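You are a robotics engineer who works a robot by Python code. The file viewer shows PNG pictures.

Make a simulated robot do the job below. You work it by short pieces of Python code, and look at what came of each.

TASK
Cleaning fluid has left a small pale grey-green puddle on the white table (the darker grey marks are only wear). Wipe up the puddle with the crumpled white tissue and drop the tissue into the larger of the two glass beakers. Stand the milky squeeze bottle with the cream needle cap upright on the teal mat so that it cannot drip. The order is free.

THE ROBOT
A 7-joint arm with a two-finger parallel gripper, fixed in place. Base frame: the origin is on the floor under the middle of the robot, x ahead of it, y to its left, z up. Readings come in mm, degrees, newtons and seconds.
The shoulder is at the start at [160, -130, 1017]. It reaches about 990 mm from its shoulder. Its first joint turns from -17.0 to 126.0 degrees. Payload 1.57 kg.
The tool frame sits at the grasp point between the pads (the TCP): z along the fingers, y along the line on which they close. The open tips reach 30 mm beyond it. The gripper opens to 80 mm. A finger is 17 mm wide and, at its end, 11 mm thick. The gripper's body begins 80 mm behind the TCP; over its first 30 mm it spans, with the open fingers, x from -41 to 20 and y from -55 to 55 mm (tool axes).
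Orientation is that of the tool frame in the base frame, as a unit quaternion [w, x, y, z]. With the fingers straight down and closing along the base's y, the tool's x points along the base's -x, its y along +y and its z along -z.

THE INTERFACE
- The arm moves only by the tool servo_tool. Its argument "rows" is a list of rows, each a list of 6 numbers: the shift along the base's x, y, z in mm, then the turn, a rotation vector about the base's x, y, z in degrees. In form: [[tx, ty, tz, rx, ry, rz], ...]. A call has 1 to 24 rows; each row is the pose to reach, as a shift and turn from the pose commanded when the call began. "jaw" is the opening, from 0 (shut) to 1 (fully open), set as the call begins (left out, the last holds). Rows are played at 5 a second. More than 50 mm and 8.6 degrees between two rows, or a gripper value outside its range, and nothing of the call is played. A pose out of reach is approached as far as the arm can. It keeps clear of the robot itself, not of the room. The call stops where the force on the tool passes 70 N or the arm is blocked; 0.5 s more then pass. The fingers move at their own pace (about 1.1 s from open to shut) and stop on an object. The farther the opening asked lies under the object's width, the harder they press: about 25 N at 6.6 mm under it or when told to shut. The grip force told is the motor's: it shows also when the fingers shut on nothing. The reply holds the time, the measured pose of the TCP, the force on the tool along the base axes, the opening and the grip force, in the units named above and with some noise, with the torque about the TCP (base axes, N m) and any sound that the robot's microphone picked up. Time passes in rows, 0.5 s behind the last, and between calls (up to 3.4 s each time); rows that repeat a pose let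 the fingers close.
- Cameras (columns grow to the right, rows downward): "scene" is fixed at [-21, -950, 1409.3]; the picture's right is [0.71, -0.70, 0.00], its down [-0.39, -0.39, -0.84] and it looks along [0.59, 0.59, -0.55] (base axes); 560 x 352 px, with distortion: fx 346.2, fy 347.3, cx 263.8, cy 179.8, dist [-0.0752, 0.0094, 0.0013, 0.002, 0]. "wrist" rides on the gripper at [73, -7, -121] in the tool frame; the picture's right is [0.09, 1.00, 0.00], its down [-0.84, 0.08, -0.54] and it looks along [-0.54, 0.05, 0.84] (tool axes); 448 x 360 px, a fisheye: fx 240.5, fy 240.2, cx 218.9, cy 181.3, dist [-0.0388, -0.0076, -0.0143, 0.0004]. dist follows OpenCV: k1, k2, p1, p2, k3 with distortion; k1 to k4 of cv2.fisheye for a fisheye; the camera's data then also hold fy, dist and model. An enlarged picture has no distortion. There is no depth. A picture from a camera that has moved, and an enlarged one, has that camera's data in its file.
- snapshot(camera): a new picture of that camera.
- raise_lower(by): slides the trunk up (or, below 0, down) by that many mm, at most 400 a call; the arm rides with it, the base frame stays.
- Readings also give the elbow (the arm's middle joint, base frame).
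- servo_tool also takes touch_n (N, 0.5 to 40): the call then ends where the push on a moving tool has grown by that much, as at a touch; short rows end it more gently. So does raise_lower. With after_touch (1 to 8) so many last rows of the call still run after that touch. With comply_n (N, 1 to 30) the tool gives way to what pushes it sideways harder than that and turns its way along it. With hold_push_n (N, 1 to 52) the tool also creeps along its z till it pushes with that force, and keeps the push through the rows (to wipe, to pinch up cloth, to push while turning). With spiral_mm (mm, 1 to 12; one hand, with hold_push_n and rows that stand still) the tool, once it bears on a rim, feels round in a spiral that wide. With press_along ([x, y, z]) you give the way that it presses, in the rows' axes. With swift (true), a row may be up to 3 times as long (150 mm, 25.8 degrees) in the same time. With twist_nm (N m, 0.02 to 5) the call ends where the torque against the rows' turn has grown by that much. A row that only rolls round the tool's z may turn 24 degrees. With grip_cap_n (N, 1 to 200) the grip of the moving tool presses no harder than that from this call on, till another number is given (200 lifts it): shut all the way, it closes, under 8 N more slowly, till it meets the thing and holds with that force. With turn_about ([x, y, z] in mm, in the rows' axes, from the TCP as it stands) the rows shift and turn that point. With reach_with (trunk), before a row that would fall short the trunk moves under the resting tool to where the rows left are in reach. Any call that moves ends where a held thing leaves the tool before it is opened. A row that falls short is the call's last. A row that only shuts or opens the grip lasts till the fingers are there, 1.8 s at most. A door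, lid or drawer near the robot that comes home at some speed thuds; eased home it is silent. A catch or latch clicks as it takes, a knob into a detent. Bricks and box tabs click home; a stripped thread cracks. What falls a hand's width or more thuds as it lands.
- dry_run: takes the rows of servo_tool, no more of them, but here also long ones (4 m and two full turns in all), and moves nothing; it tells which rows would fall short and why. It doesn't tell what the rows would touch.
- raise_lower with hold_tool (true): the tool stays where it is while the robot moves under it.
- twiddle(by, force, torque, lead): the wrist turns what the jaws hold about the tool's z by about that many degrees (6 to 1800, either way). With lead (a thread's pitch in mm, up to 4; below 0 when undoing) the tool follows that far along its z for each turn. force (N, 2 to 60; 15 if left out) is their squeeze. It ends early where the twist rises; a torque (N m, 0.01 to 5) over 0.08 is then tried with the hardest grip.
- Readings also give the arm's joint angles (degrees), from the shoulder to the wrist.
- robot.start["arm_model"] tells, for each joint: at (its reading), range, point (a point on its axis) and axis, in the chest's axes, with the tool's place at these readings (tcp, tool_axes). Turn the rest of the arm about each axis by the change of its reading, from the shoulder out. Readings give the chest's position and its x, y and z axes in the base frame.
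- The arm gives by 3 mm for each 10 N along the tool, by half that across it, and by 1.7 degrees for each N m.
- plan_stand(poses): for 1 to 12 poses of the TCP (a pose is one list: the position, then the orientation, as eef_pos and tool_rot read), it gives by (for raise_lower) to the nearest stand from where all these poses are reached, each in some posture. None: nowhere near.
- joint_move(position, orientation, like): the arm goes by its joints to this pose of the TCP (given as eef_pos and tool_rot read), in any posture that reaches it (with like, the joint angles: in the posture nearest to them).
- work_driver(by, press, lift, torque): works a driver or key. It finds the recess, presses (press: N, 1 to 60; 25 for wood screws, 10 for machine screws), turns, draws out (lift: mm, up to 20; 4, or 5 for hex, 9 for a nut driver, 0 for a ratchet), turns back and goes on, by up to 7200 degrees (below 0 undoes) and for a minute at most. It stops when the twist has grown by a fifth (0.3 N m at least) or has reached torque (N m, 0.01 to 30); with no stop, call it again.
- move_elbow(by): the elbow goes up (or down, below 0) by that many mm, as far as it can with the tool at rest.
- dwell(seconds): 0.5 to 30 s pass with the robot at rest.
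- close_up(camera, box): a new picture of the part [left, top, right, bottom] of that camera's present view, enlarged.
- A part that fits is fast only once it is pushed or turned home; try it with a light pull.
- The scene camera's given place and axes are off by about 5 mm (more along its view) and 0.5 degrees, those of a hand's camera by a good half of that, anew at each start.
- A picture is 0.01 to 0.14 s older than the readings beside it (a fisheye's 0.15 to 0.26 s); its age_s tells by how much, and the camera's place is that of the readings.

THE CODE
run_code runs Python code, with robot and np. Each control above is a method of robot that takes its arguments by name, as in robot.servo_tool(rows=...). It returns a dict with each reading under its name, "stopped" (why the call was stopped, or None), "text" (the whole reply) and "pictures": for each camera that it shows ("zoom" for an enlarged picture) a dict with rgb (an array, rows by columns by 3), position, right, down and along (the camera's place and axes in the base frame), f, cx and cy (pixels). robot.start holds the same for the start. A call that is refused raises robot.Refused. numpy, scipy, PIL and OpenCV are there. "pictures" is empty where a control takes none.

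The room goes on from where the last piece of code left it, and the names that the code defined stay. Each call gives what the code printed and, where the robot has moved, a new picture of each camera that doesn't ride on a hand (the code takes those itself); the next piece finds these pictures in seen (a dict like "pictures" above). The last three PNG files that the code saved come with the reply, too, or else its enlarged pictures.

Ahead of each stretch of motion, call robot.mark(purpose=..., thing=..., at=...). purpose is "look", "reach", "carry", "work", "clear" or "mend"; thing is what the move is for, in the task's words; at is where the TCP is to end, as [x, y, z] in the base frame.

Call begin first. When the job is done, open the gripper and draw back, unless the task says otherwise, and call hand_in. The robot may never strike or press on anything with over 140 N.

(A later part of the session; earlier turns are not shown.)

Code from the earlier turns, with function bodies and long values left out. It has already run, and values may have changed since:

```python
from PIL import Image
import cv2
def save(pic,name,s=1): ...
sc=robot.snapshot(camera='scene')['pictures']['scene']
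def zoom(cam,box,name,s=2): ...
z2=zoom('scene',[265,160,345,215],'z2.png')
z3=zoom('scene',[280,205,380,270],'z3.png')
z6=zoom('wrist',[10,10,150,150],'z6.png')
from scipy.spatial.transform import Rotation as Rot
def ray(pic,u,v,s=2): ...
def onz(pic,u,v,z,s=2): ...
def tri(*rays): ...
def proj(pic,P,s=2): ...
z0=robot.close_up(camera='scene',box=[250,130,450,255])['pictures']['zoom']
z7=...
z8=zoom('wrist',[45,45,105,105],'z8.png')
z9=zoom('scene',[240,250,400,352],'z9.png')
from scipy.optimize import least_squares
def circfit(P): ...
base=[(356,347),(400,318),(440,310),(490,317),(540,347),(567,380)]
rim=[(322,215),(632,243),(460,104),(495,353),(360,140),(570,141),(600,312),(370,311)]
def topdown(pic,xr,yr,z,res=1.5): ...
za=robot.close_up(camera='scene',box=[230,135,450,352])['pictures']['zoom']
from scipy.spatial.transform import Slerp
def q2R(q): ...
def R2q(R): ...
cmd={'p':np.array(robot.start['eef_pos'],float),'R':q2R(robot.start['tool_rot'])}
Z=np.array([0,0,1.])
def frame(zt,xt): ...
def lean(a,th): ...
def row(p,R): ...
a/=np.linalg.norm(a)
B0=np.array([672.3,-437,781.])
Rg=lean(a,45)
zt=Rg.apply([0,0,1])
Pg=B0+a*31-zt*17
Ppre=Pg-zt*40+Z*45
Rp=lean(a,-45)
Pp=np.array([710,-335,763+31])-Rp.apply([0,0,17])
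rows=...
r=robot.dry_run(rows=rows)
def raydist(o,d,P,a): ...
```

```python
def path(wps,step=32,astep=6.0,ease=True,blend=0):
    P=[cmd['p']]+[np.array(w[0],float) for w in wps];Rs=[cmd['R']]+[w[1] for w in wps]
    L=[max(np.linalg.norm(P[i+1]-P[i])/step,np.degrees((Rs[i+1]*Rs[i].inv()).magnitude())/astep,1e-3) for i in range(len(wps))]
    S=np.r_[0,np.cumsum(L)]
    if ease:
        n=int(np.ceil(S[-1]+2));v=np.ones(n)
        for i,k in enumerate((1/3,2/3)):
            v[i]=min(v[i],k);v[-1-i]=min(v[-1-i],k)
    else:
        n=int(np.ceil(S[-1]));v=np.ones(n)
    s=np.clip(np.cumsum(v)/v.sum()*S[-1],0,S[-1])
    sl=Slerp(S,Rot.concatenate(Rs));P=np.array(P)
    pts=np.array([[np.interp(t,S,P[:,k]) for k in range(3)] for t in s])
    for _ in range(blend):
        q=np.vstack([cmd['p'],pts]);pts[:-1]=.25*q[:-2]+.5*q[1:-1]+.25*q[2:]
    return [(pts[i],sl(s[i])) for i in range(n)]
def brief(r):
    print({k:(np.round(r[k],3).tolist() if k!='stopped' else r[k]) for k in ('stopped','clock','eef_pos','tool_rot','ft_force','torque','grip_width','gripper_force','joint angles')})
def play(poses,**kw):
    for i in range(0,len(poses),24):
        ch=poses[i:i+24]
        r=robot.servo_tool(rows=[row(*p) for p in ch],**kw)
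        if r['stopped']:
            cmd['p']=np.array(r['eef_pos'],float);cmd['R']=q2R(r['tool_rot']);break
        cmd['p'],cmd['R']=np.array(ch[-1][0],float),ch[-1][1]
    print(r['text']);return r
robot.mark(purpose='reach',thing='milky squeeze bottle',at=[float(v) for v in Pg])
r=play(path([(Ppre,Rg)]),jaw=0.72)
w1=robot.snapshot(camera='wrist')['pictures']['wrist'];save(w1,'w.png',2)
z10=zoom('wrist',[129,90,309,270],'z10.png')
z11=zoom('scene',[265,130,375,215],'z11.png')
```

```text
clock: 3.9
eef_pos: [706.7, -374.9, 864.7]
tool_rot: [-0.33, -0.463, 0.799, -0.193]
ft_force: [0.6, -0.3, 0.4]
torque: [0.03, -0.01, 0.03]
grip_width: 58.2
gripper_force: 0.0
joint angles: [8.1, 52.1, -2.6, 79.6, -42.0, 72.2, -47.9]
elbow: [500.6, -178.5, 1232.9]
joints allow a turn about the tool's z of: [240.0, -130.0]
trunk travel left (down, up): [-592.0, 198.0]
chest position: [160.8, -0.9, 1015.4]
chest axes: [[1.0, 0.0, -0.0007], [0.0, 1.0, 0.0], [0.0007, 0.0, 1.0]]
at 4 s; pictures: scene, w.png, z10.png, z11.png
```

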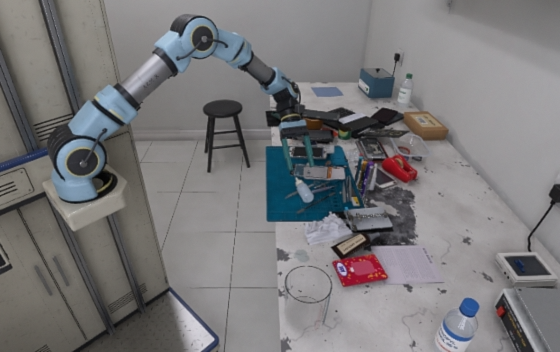

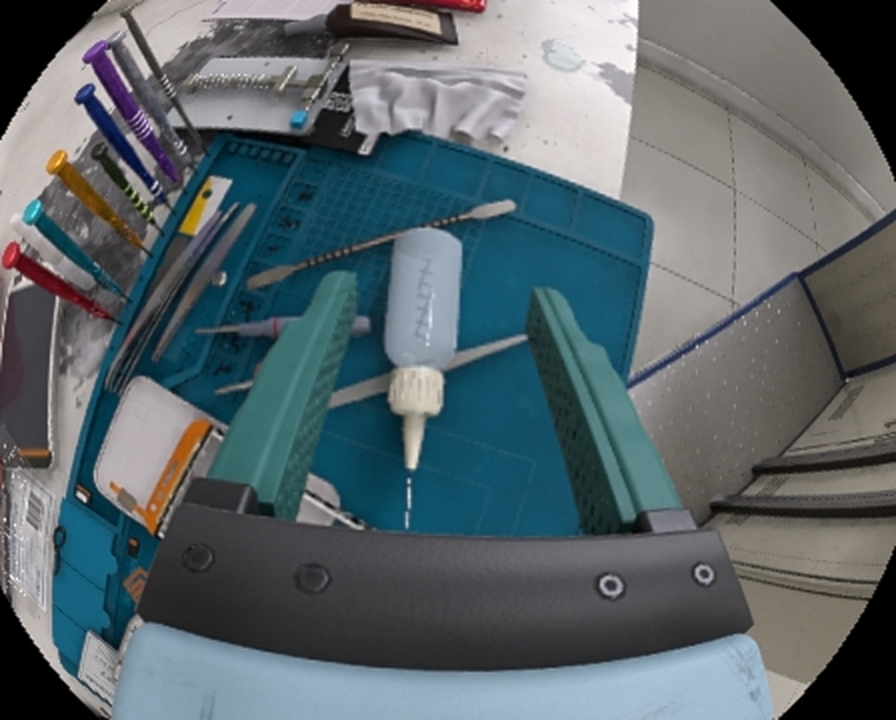

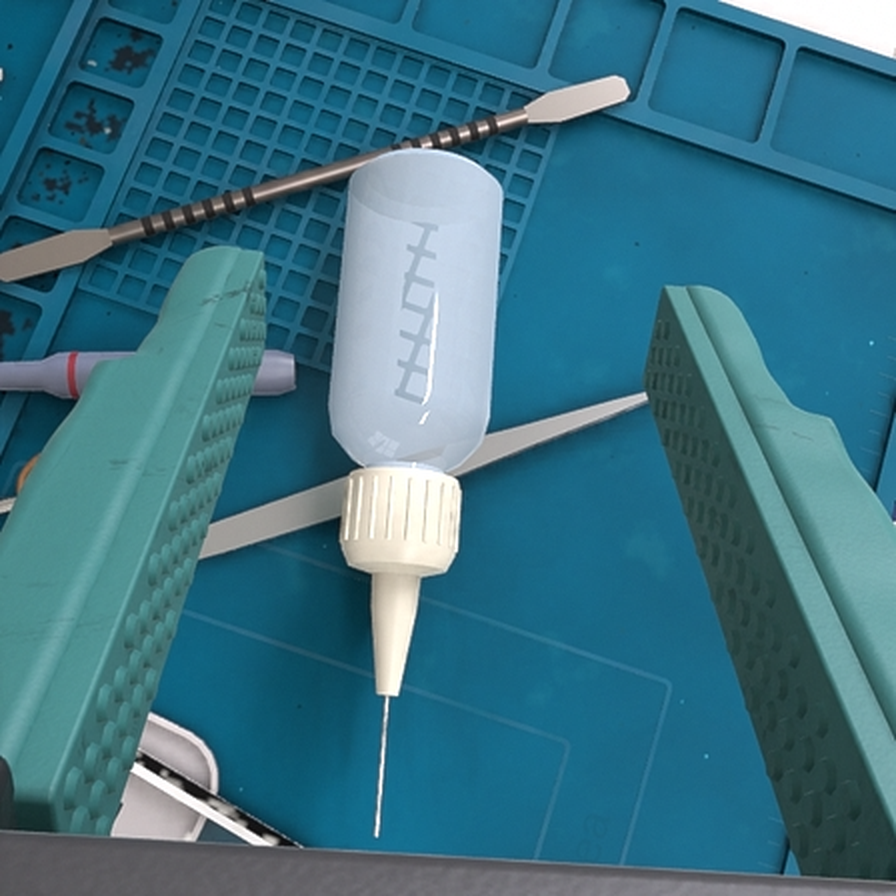

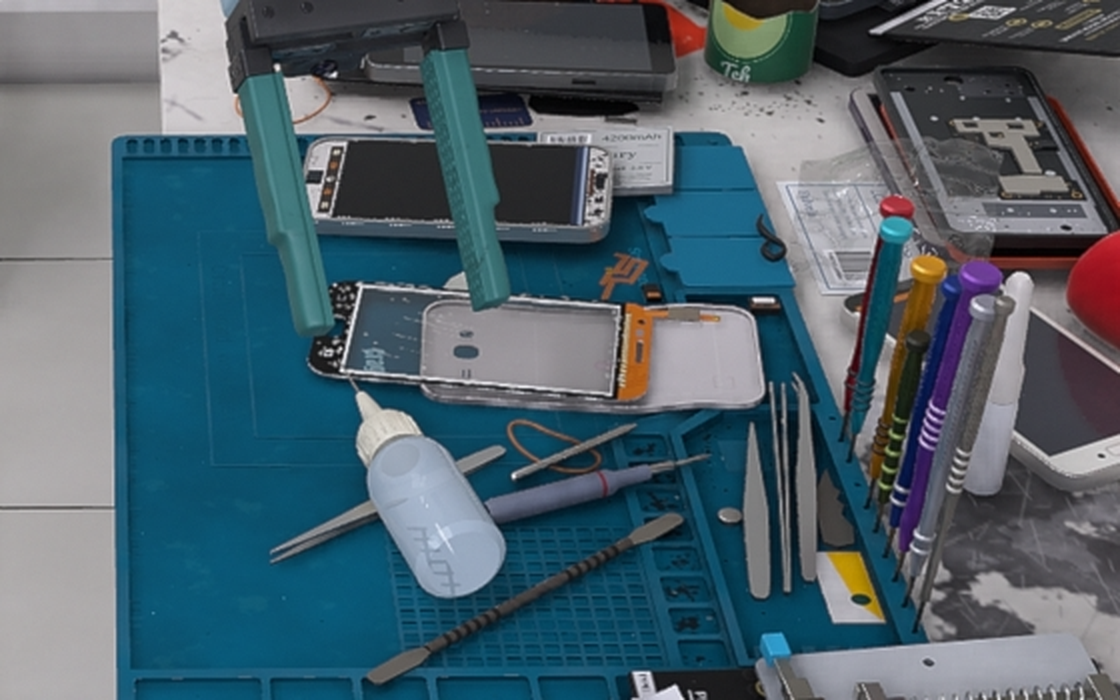

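```python
print('cap tip',tri(ray(z2,444,226),ray(z8,731,679),ray(z10,387,695)),tri(ray(z8,731,679),ray(z10,387,695)))
print('needle tip',tri(ray(z2,418,185),ray(z8,815,732),ray(z10,377,836)),tri(ray(z8,815,732),ray(z10,377,836)))
print('mat line corner',tri(ray(z2,215,337),ray(z8,801,473),ray(z10,670,681)),tri(ray(z8,801,473),ray(z10,670,681)))
print('mat line corner2',tri(ray(z2,283,294),ray(z8,823,572),ray(z10,570,743)),tri(ray(z8,823,572),ray(z10,570,743)))
print('spudger',tri(ray(z2,458,668),ray(z8,248,164),ray(z10,627,87)),tri(ray(z8,248,164),ray(z10,627,87)))
print('driver end',onz(z10,296,373,769))
sil=[(z8,(400,396)),(z8,(550,496)),(z8,(340,500)),(z8,(480,593)),(z2,(465,395)),(z2,(530,510)),(z2,(585,325)),(z2,(655,430)),(z10,(348,200)),(z10,(330,400)),(z10,(503,200)),(z10,(492,400))]
pts=[(z2,(444,226)),(z8,(731,679)),(z10,(387,695)),(z8,(815,732)),(z10,(377,836))]
def res(x):
    P=np.array([x[0],-410,x[1]]);d=np.array([np.cos(x[2])*np.cos(x[3]),np.sin(x[2])*np.cos(x[3]),np.sin(x[3])])
    W=lambda p:3 if p is z10 else 1
    return [W(p)*(abs(raydist(*ray(p,*uv),P,d))-x[4]) for p,uv in sil]+[W(p)*raydist(*ray(p,*uv),P,d) for p,uv in pts]
s=least_squares(res,[688,781,np.radians(60),0,17.5]);print(s.x,np.degrees(s.x[2:4]),s.fun)
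print('base top',onz(z10,428,150,798), 'base sides',onz(z10,350,178,784),onz(z10,502,186,784),'shoulder',onz(z10,329,420,783),onz(z10,489,428,783))
# fingertips
Rm=q2R(r['tool_rot']);pm=np.array(r['eef_pos'])
for sy in (-1,1):
    for zz in (20,25,30):
        P=pm+Rm.apply([8.5,sy*29,zz]);print(sy,zz,proj(z10,P),proj(z11,pm+Rm.apply([0,sy*34,zz])))
z12=zoom('wrist',[190,0,330,60],'z12.png')
print({a:b for a,b in z12.items() if a!='rgb'},z12['rgb'].shape)
z13=zoom('wrist',[165,10,305,85],'z13.png')
```

```text
cap tip (array([ 729.8, -340.7,  782.2]), [2.4, 3.7, 4.3]) (array([ 730.6, -344.8,  768.4]), [0.0, 0.0])
needle tip (array([ 743.8, -318.5,  778.9]), [2.0, 2.9, 2.7]) (array([ 744.3, -320.3,  770.2]), [0.3, 0.3])
mat line corner (array([ 671.7, -315.1,  762.3]), [2.8, 3.0, 4.5]) (array([ 670.7, -317.9,  751.2]), [0.6, 0.6])
mat line corner2 (array([ 698.4, -313.9,  762.9]), [2.5, 2.8, 3.9]) (array([ 698.1, -316.4,  752.5]), [0.3, 0.3])
spudger (array([ 611.5, -448.8,  764.9]), [1.3, 2.8, 3.0]) (array([ 608.6, -455.4,  754.4]), [0.4, 0.4])
driver end [ 718.34 -417.55  769.  ]
[692.46 773.18   1.04   0.01  17.82] [59.81  0.72] [ 3.07  2.26 -2.87 -1.19 -2.65 -2.43  2.    2.86  0.28 -0.44 -0.42  0.23
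 -2.22  2.24 -0.6   2.25 -0.02]
base top [ 675.22 -441.02  798.  ] base sides [ 689.95 -448.52  784.  ] [ 660.23 -432.87  784.  ] shoulder [ 717.16 -401.09  783.  ] [ 687.49 -385.06  783.  ]
-1 20 [258.08 274.07] [496.86 314.11]
-1 25 [263.03 260.46] [499.62 326.83]
-1 30 [267.73 247.55] [502.38 339.57]
1 20 [659.3 306.5] [325.95 338.88]
1 25 [653.55 292.28] [328.6  351.79]
1 30 [648.1 278.8] [331.25 364.73]
{'position': array([ 731.1, -347.8, 1001. ]), 'right': array([-0.89,  0.44,  0.06]), 'down': array([ 0.42,  0.88, -0.21]), 'along': array([-0.15, -0.16, -0.98]), 'f': 522.2, 'cx': 82.3, 'cy': 669.6, 'age_s': 0.206} (448, 448, 3)
at 4 s; pictures: z12.png, z13.png
```

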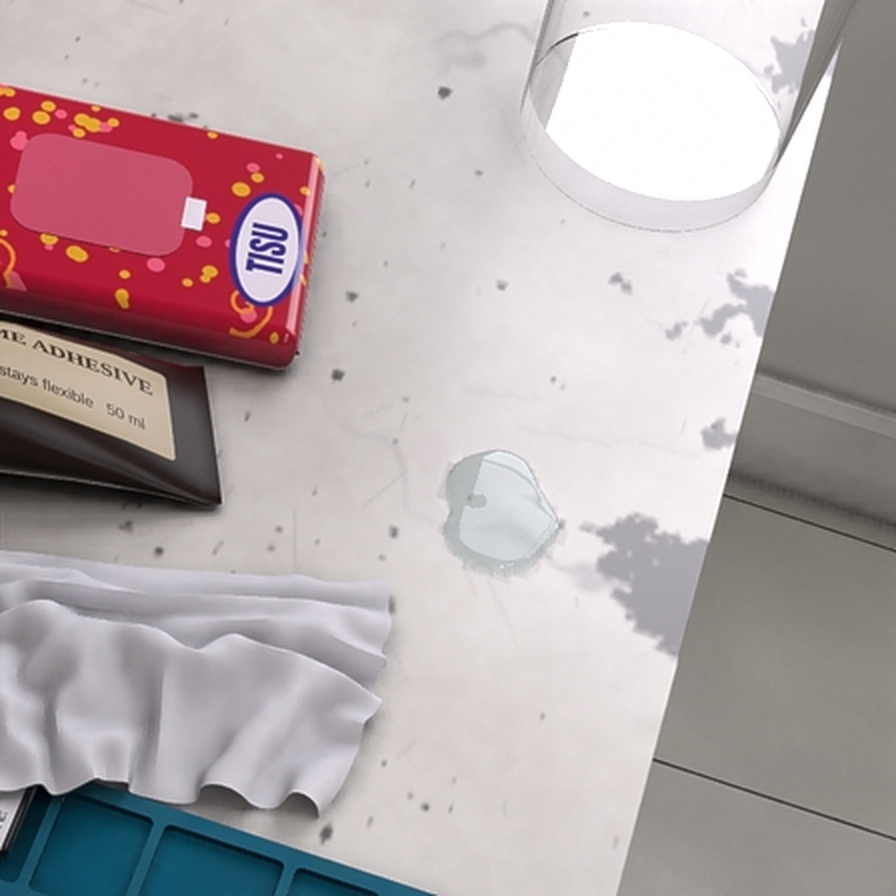

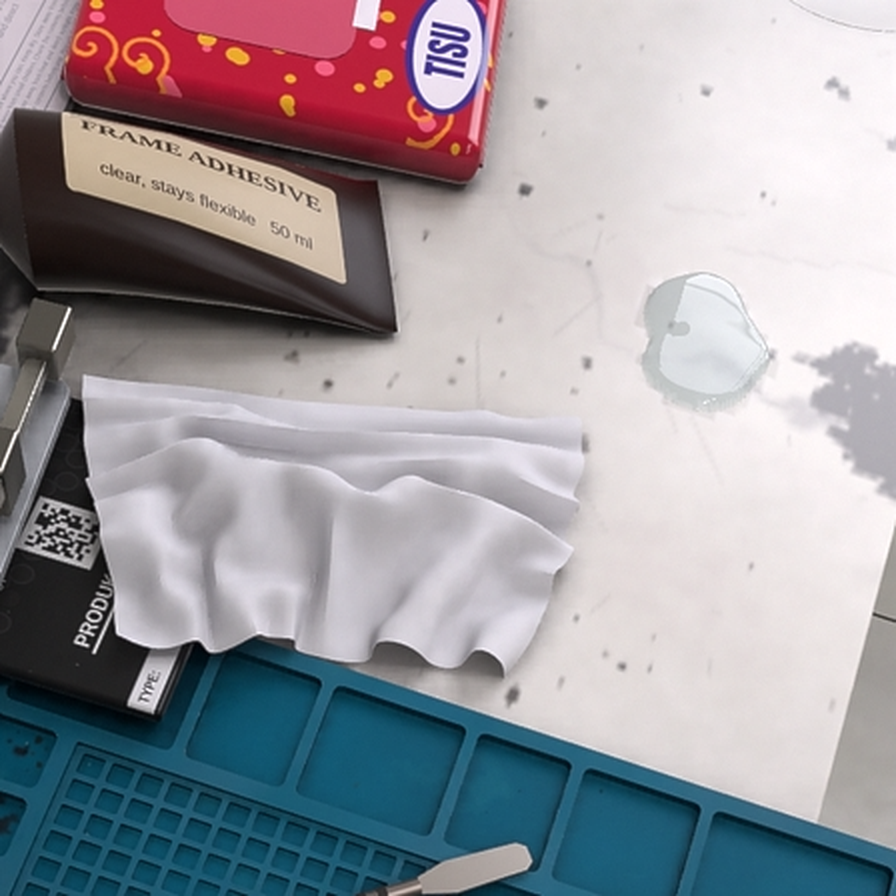

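```python
z14=zoom('scene',[272,135,332,175],'z14.png')
z15=zoom('wrist',[150,110,290,190],'z15.png')
print(z14['f'],z15['f'])
```

```text
3023.0 718.9
at 4 s; pictures: z14.png, z15.png
```

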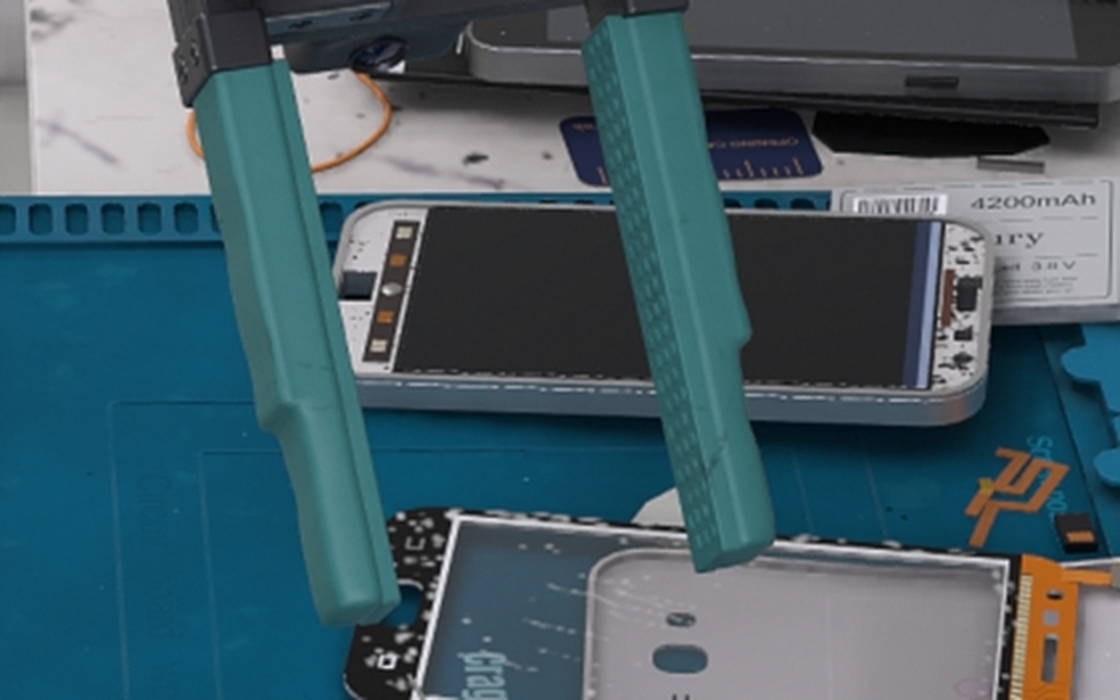

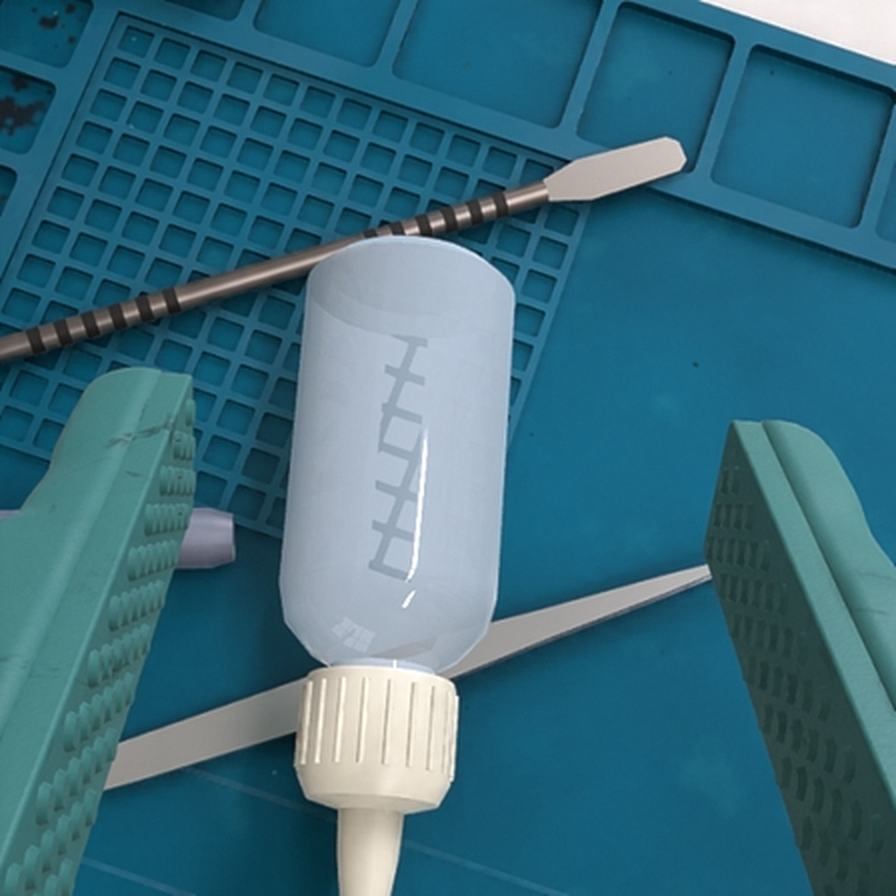

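```python
def corr(pic,x):
    sceneflag=abs(pic['position'][1]+950)<1 and abs(pic['position'][0]+21)<1
    e=x[:6] if sceneflag else x[6:12]
    M=np.c_[pic['right'],pic['down'],pic['along']]
    M2=M@Rot.from_rotvec(e[3:],degrees=True).as_matrix()
    q=dict(pic);q['position']=pic['position']+M@e[:3];q['right'],q['down'],q['along']=M2.T
    return q
tabpts=[[(z3,277,202),(z7,694,833),(z13,513,695)],[(z3,525,648),(z7,342,599),(z13,526,189)],[(z3,360,490),(z7,476,650),(z13,587,363)],[(z9,662,411),(z12,444,92)],[(z9,511,234),(z7,200,380),(z12,502,285)],[(z9,626,172),(z7,256,535),(z12,352,296)],[(z3,194,248),(z13,622,666),(z7,679,766)]]
free=[[(z2,444,226),(z8,731,679),(z10,387,695)],[(z8,815,732),(z10,377,836)],[(z2,215,337),(z8,801,473),(z10,670,681)],[(z2,283,294),(z8,823,572),(z10,570,743)],[(z2,458,668),(z8,248,164),(z10,627,87)],[(z3,560,447),(z7,477,755),(z13,397,331)]]
p0=np.array(robot.start['eef_pos']);R0=q2R(robot.start['tool_rot'])
tips=[(z14,722,551,2,pm,Rm,(8.5,-29.1)),(z15,191,376,2,pm,Rm,(8.5,-29.1)),(z14,697,571,2,pm,Rm,(-8.5,-29.1)),(z14,400,598,2,pm,Rm,(8.5,29.1)),(z15,732,421,2,pm,Rm,(8.5,29.1)),(z15,705,558,2,pm,Rm,(-8.5,29.1)),(sc,538,117,2.5,p0,R0,(0,45.6)),(sc,583,127,2.5,p0,R0,(0,-45.6))]
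def perp(o,d,P): v=P-o;return v-d*(v@d)
def resB(x):
    out=list(x[:3]/[4,4,8])+list(x[3:6]/.45)+list(x[6:9]/2.5)+list(x[9:12]/.3)+[(x[12]-30)/3]
    k=14
    for ob in tabpts:
        P=np.r_[x[k:k+2],x[13]];k+=2
        for p,u,v in ob: out+=list(perp(*ray(corr(p,x),u,v),P)/.7)
    for ob in free:
        P=x[k:k+3];k+=3
        for p,u,v in ob: out+=list(perp(*ray(corr(p,x),u,v),P)/.7)
    for p,u,v,s_,pp,RR,xy in tips:
        out+=list(perp(*ray(corr(p,x),u,v,s_),pp+RR.apply([xy[0],xy[1],x[12]]))/(2 if p is sc else 1))
    return out
def solveB():
    x0=np.r_[np.zeros(12),30,755]
    for ob in tabpts: x0=np.r_[x0,tri(*[ray(*o) for o in ob])[0][:2]]
    for ob in free: x0=np.r_[x0,tri(*[ray(*o) for o in ob])[0]]
    s=least_squares(resB,x0);X=s.x
    print('scene',X[:6],'wrist',X[6:12],'L',X[12],'table',X[13],'rms',np.sqrt(np.mean(s.fun**2)),'max',abs(s.fun).max(),'sd',np.sqrt(np.diag(np.linalg.inv(s.jac.T@s.jac)))[12:14])
    print(X[14+2*len(tabpts):].reshape(-1,3));return X
X=solveB()
C=lambda p:corr(p,X)
def res(x):
    P=np.array([x[0],-410,x[1]]);d=np.array([np.cos(x[2])*np.cos(x[3]),np.sin(x[2])*np.cos(x[3]),np.sin(x[3])])
    W=lambda p:3 if p is z10 else 1
    return [W(p)*(abs(raydist(*ray(C(p),*uv),P,d))-x[4]) for p,uv in sil]+[W(p)*raydist(*ray(C(p),*uv),P,d) for p,uv in pts]
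s=least_squares(res,[688,781,np.radians(60),0,17.5]);print(s.x,np.degrees(s.x[2:4]),s.fun)
zc=s.x[1]
print('base top',onz(C(z10),428,150,zc+16), 'base sides',onz(C(z10),350,178,zc+2),onz(C(z10),502,186,zc+2),'shoulder',onz(C(z10),329,420,zc),onz(C(z10),489,428,zc),'driver end',onz(C(z10),296,373,zc-12))
```

```text
scene [ 7.67  0.24  5.71 -0.44 -0.18  0.36] wrist [-1.33  1.33 -0.8   0.    0.16 -0.19] L 26.154373004624183 table 752.8029917408587 rms 0.5122504746717818 max 1.9180316975671041 sd [1.49 1.36]
[[ 731.88 -343.43  773.54]
 [ 745.52 -319.5   774.  ]
 [ 672.62 -317.51  755.09]
 [ 699.76 -316.2   755.1 ]
 [ 611.48 -453.33  758.81]
 [ 569.04 -605.1   754.47]]
[693.29 772.88   1.05   0.01  17.85] [59.96  0.68] [ 0.85  0.09 -0.66  0.98 -0.67 -0.41 -0.56  0.26  0.29 -0.44 -0.24  0.43
 -0.01  0.14 -0.49  0.18  0.09]
base top [ 674.1  -444.51  788.88] base sides [ 689.63 -451.96  774.88] [ 658.54 -435.76  774.88] shoulder [ 717.84 -402.61  772.88] [ 686.67 -385.92  772.88] driver end [ 719.23 -419.03  760.88]
at 4 s; pictures: none, as the robot has not moved
```

```python
B0=np.array([674.2,-443.2,772.6])
Pg=B0+a*31-zt*17+Z*0.8
robot.mark(purpose='reach',thing='milky squeeze bottle',at=[float(v) for v in Pg])
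mid=Pg+(cmd['p']-Pg)*0.14
r=play(path([(mid,Rg)],step=20))
r=play(path([(Pg,Rg)],step=5,ease=False),touch_n=4)
z16=zoom('wrist',[129,90,309,270],'z16.png')
z17=zoom('scene',[272,165,342,215],'z17.png')
```

```text
clock: 5.7
eef_pos: [698.7, -401.9, 796.1]
tool_rot: [-0.33, -0.463, 0.8, -0.193]
ft_force: [0.8, -0.2, 0.6]
torque: [0.01, -0.04, -0.02]
grip_width: 58.2
gripper_force: 0.0
joint angles: [9.8, 58.3, -3.9, 79.8, -43.6, 65.9, -45.1]
elbow: [520.2, -194.5, 1194.1]
joints allow a turn about the tool's z of: [240.0, -140.0]
trunk travel left (down, up): [-592.0, 198.0]
chest position: [160.8, -0.9, 1015.4]
chest axes: [[1.0, 0.0, -0.0007], [0.0, 1.0, 0.0], [0.0007, 0.0, 1.0]]
clock: 7.3
eef_pos: [695.1, -406.4, 786.5]
tool_rot: [-0.33, -0.463, 0.799, -0.193]
ft_force: [-0.5, 0.4, 0.0]
torque: [-0.04, 0.03, -0.01]
grip_width: 58.2
gripper_force: 0.0
joint angles: [10.1, 59.1, -4.2, 80.0, -43.9, 64.8, -44.7]
elbow: [518.9, -194.5, 1187.3]
joints allow a turn about the tool's z of: [240.0, -140.0]
trunk travel left (down, up): [-592.0, 198.0]
chest position: [160.8, -0.9, 1015.4]
chest axes: [[1.0, 0.0, -0.0006], [0.0, 1.0, 0.0], [0.0006, 0.0, 1.0]]
at 7 s; pictures: scene, z16.png, z17.png
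```

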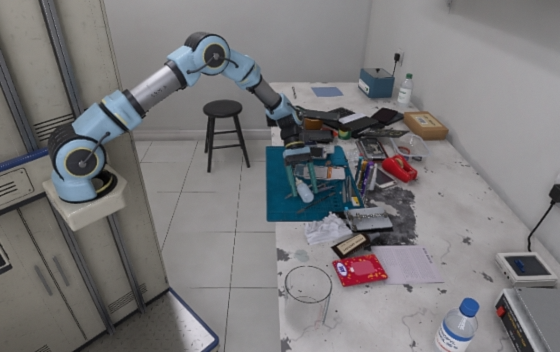

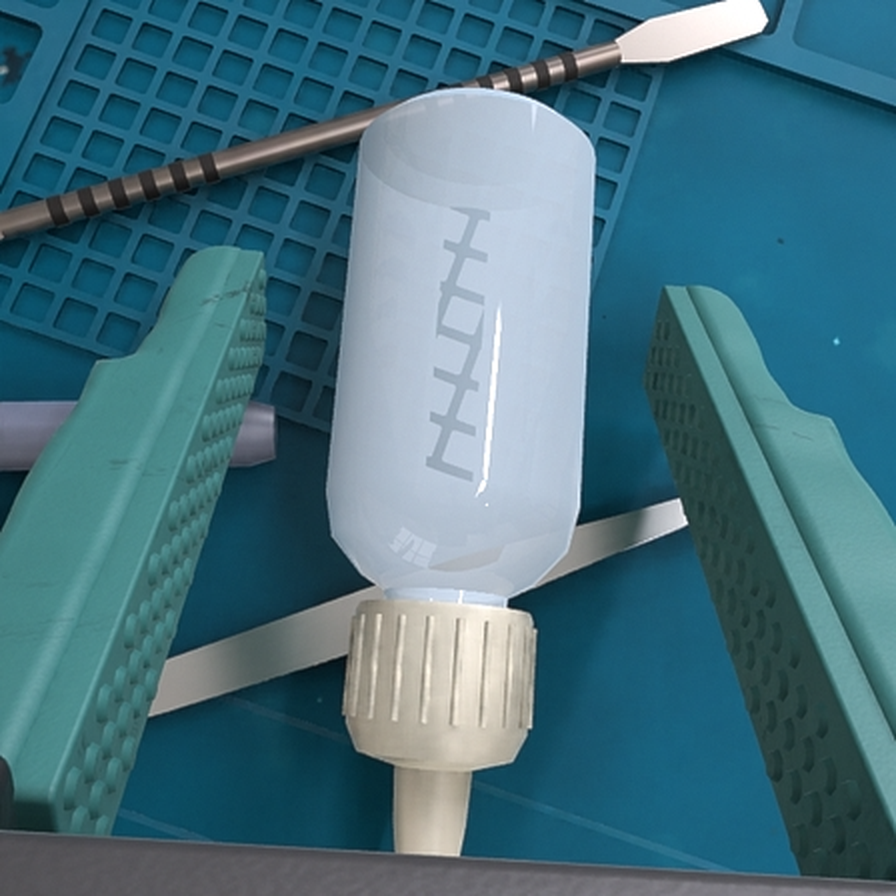

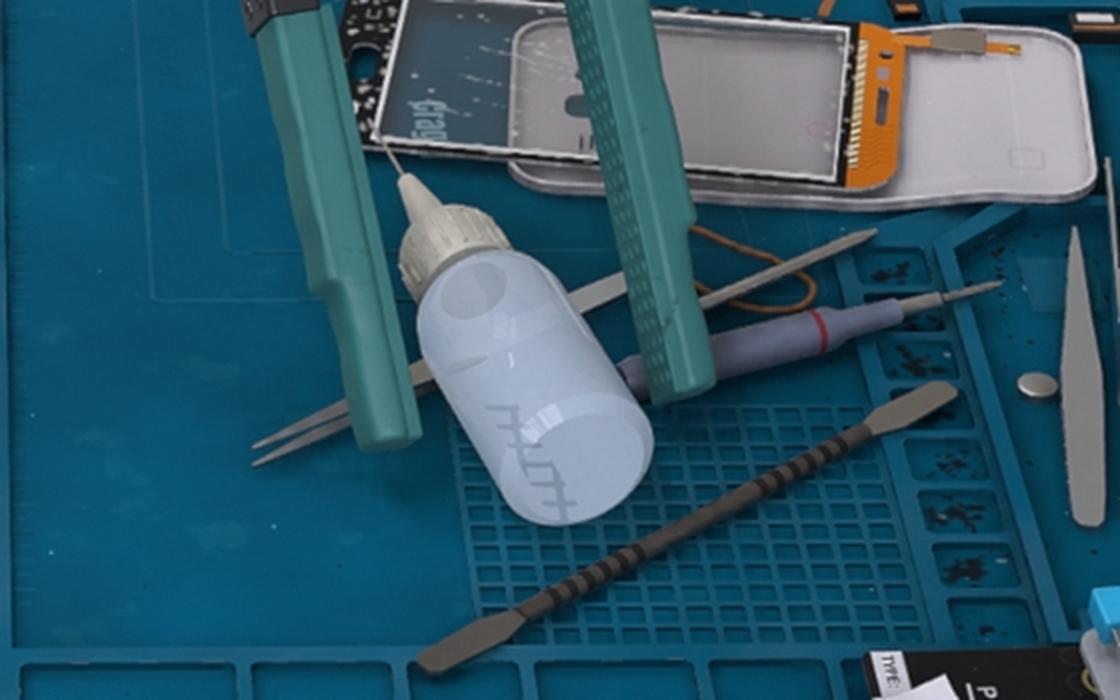

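```python
pm2=np.array(r['eef_pos']);Rm2=q2R(r['tool_rot'])
free+= [[(z10,637,243),(z16,781,241),(z17,313,566)],[(z10,675,310),(z16,836,341),(z17,273,526),(z8,491,265)]]
tips+=[(z17,672,390,2,pm2,Rm2,(8.5,-29.1)),(z17,653,404,2,pm2,Rm2,(-8.5,-29.1)),(z17,422,435,2,pm2,Rm2,(8.5,29.1))]
X=solveB()
sil+=[(z16,(357,170)),(z16,(328,470)),(z16,(596,180)),(z16,(580,490))]
pts+=[(z16,(428,850))]
def res(x):
    P=np.array([x[0],-410,x[1]]);d=np.array([np.cos(x[2])*np.cos(x[3]),np.sin(x[2])*np.cos(x[3]),np.sin(x[3])])
    W=lambda p:2 if (p is z10 or p is z16) else 1
    return [W(p)*(abs(raydist(*ray(C(p),*uv),P,d))-x[4]) for p,uv in sil]+[W(p)*raydist(*ray(C(p),*uv),P,d) for p,uv in pts]
s=least_squares(res,[688,781,np.radians(60),0,17.5]);print(s.x,np.degrees(s.x[2:4]),s.fun)
for xx in (-8.5,0,8.5): print(pm2+Rm2.apply([xx,0,X[12]]))
```

```text
scene [ 7.45  0.11  7.87 -0.36 -0.17  0.4 ] wrist [-1.41  2.01 -1.48 -0.01  0.22 -0.17] L 24.709640622519977 table 753.8135634240319 rms 0.6878903350220416 max 3.243881709986718 sd [1.39 1.21]
[[ 732.19 -342.6   774.77]
 [ 745.79 -318.75  774.95]
 [ 673.05 -316.69  756.36]
 [ 700.14 -315.39  756.38]
 [ 611.95 -452.24  759.93]
 [ 569.51 -603.72  755.46]
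 [ 626.56 -412.46  755.92]
 [ 628.48 -394.15  756.95]]
[691.89 776.62   1.04  -0.    17.65] [59.61 -0.11] [ 1.14  0.39 -0.79  0.87 -0.39 -0.05 -0.63  0.07  2.41  1.52 -2.77 -1.71
 -1.75 -1.93  2.13  1.78  0.04  0.31 -1.53  0.34 -0.84  2.19]
[ 689.47 -416.38  763.01]
[ 686.48 -421.59  769.02]
[ 683.48 -426.8   775.03]
at 7 s; pictures: none, as the robot has not moved
```

```python
r=play([(cmd['p'],cmd['R'])],jaw=0,grip_cap_n=7)
z18=zoom('wrist',[129,90,309,270],'z18.png')
z19=zoom('scene',[272,165,342,215],'z19.png')
```

```text
clock: 9.2
eef_pos: [695.0, -406.5, 786.6]
tool_rot: [-0.332, -0.462, 0.8, -0.19]
ft_force: [-0.7, -0.1, 0.0]
mean force: [-0.17, -0.13, -0.05]
torque: [0.01, 0.04, 0.0]
grip_width: 34.4
gripper_force: 6.5
joint angles: [10.1, 59.2, -4.2, 79.8, -43.9, 65.1, -45.0]
elbow: [520.2, -197.7, 1190.5]
joints allow a turn about the tool's z of: [240.0, -140.0]
trunk travel left (down, up): [-592.0, 198.0]
chest position: [160.8, -0.9, 1015.4]
chest axes: [[1.0, 0.0, -0.0007], [0.0, 1.0, 0.0], [0.0007, 0.0, 1.0]]
at 9 s; pictures: scene, z18.png, z19.png
```

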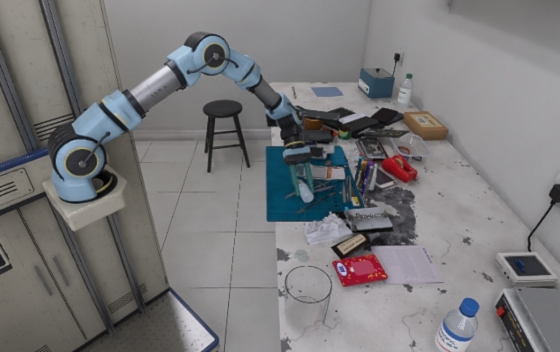

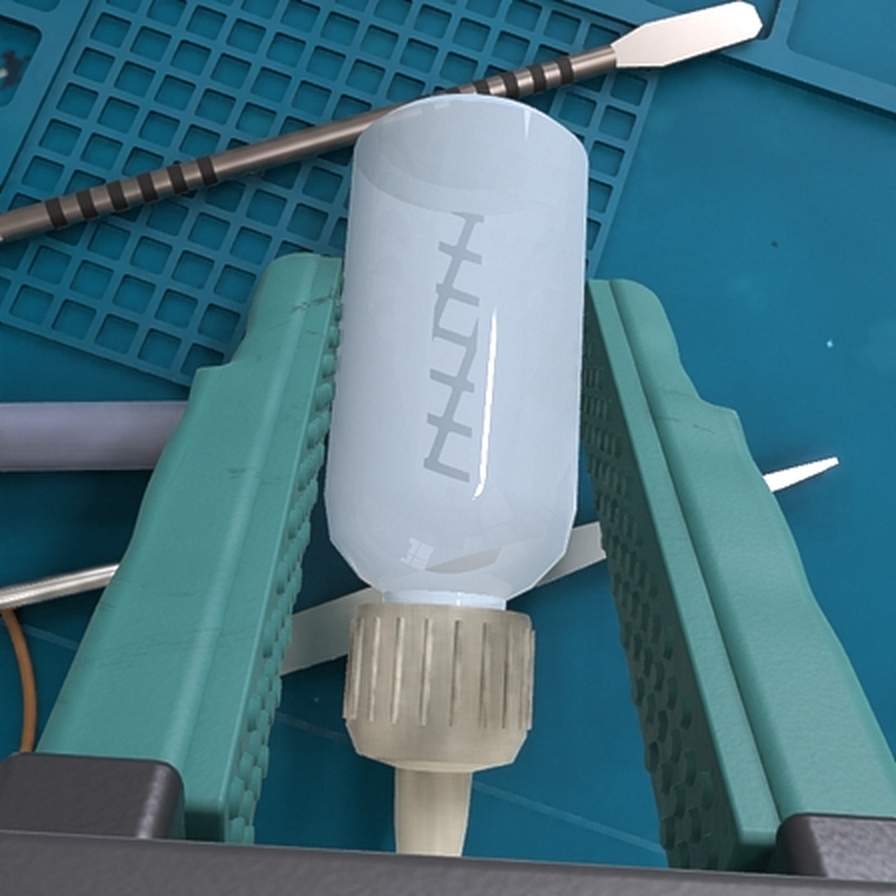

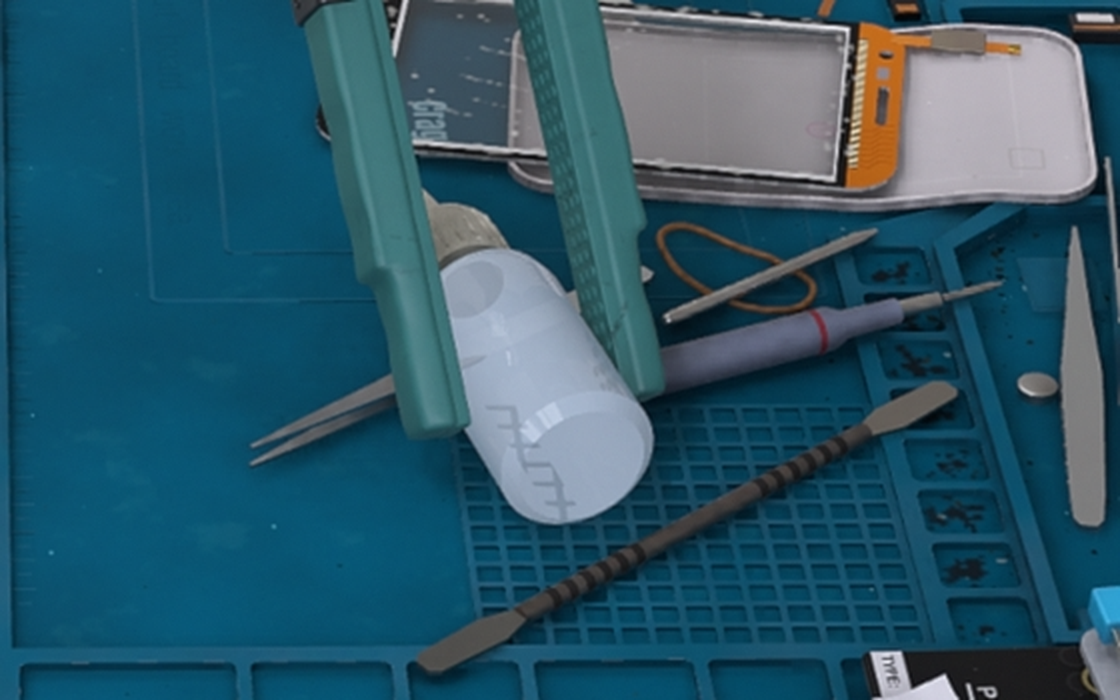

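```python
B0=np.array([674.2,-443.2,774.0])
bt=Rg.inv().apply(B0-Pg)
Bp=np.array([708,-339,756.])
Pp=Bp-Rp.apply(bt);print(bt,Pp)
robot.mark(purpose='carry',thing='milky squeeze bottle',at=[float(v) for v in Pp])
wps=[(Pg+Z*30,Rg),(Pg+(Pp-Pg)*[.25,.25,0]+Z*62,lean(a,22)),(Pg+(Pp-Pg)*[.85,.85,0]+Z*60,lean(a,-25)),(Pp+Z*14,Rp)]
ps=path(wps,step=16,astep=6.5,blend=1)
d=robot.dry_run(rows=[row(*p) for p in ps]);print(len(ps),d['text'])
if 'every row' in d['text']:
    r=play(ps)
    w2=robot.snapshot(camera='wrist')['pictures']['wrist'];save(w2,'w.png',2)
    z20=zoom('wrist',[129,90,309,270],'z20.png')
    z21=zoom('scene',[250,140,350,210],'z21.png')
```

```text
[22.34  0.   38.5 ] [ 702.29 -348.89  799.02]
18 every row is in reach
clock: 13.2
eef_pos: [702.4, -349.4, 814.1]
tool_rot: [0.332, -0.463, 0.8, 0.19]
ft_force: [0.5, -1.2, 0.6]
torque: [0.01, -0.01, 0.0]
grip_width: 34.4
gripper_force: 7.4
joint angles: [67.6, 62.6, 47.1, 91.9, 5.6, 43.6, -102.8]
elbow: [328.0, -460.9, 1179.4]
joints allow a turn about the tool's z of: [310.0, -120.0]
trunk travel left (down, up): [-592.0, 198.0]
chest position: [161.1, -0.5, 1016.3]
chest axes: [[1.0, 0.0, -0.0005], [0.0, 1.0, 0.0004], [0.0005, -0.0004, 1.0]]
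at 13 s; pictures: scene, w.png, z20.png, z21.png
```

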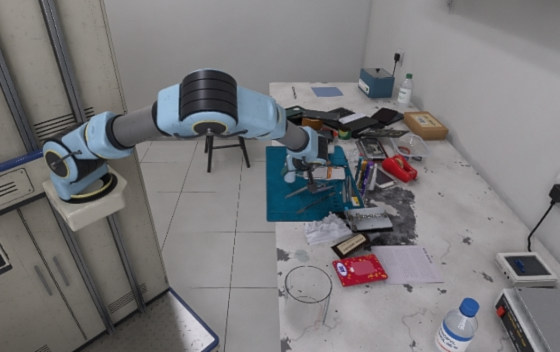

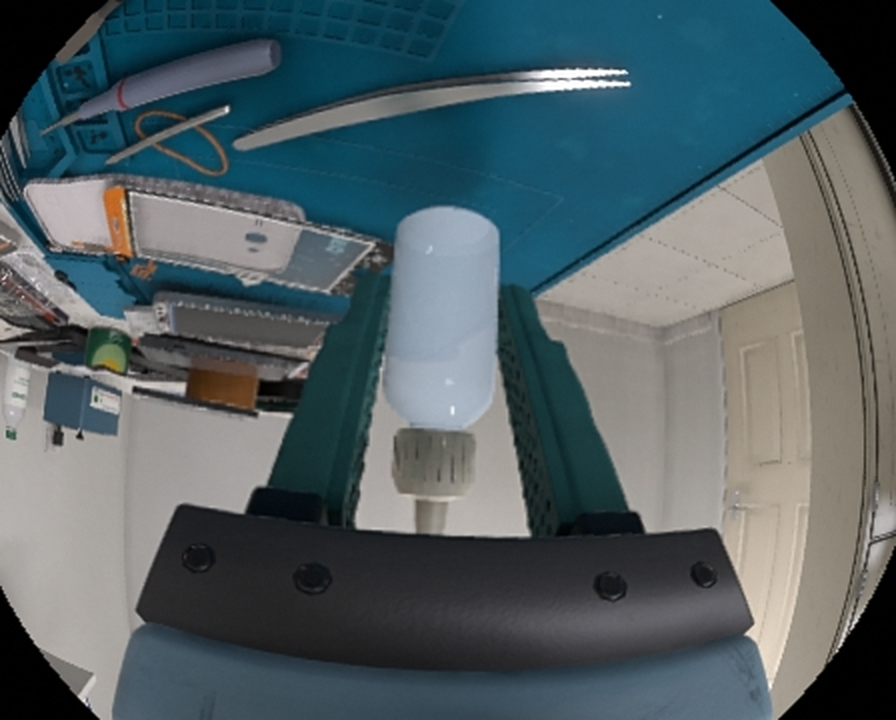

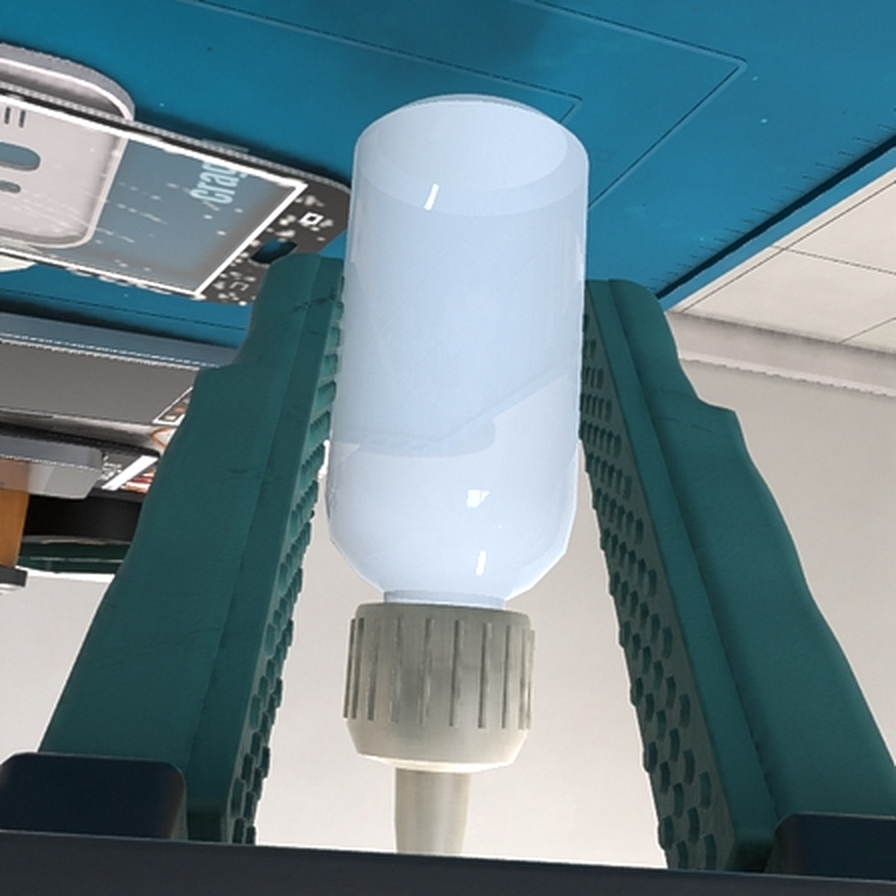

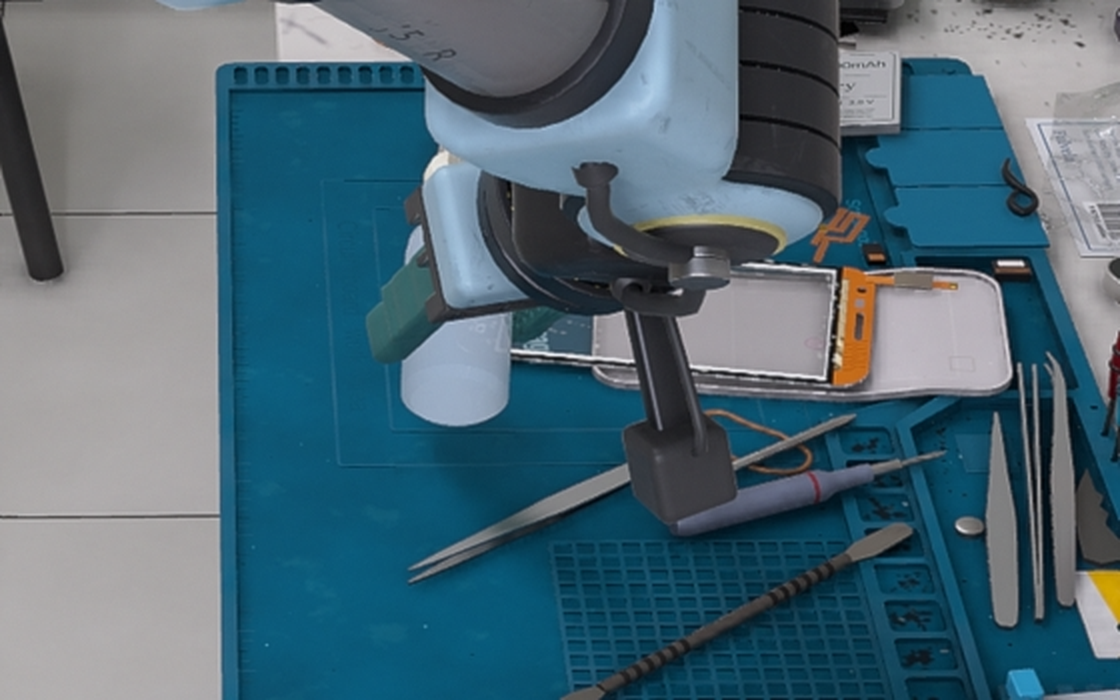

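```python
p=cmd['p'].copy()
r=play([(p-Z*d,Rp) for d in (4,8,10.5,12,13.5,15,16.5,18,19.5)],touch_n=2)
z22=zoom('wrist',[129,90,309,270],'z22.png')
z23=zoom('scene',[250,140,350,210],'z23.png')
```

```text
clock: 15.2
eef_pos: [701.7, -350.5, 799.6]
tool_rot: [0.331, -0.463, 0.8, 0.192]
ft_force: [-1.0, 0.8, -0.3]
torque: [0.02, 0.0, -0.02]
grip_width: 34.4
gripper_force: 7.0
joint angles: [67.3, 64.2, 46.5, 91.4, 5.1, 42.8, -103.4]
elbow: [327.9, -464.0, 1165.3]
joints allow a turn about the tool's z of: [310.0, -120.0]
trunk travel left (down, up): [-592.0, 198.0]
chest position: [161.1, -0.5, 1016.3]
chest axes: [[1.0, 0.0, -0.0005], [0.0, 1.0, 0.0004], [0.0005, -0.0004, 1.0]]
stopped in row 8: the force on the tool changed by as much as was asked; the commanded pose now lies on the row's line, as far along as the tool got
at 15 s; pictures: scene, z22.png, z23.png
```

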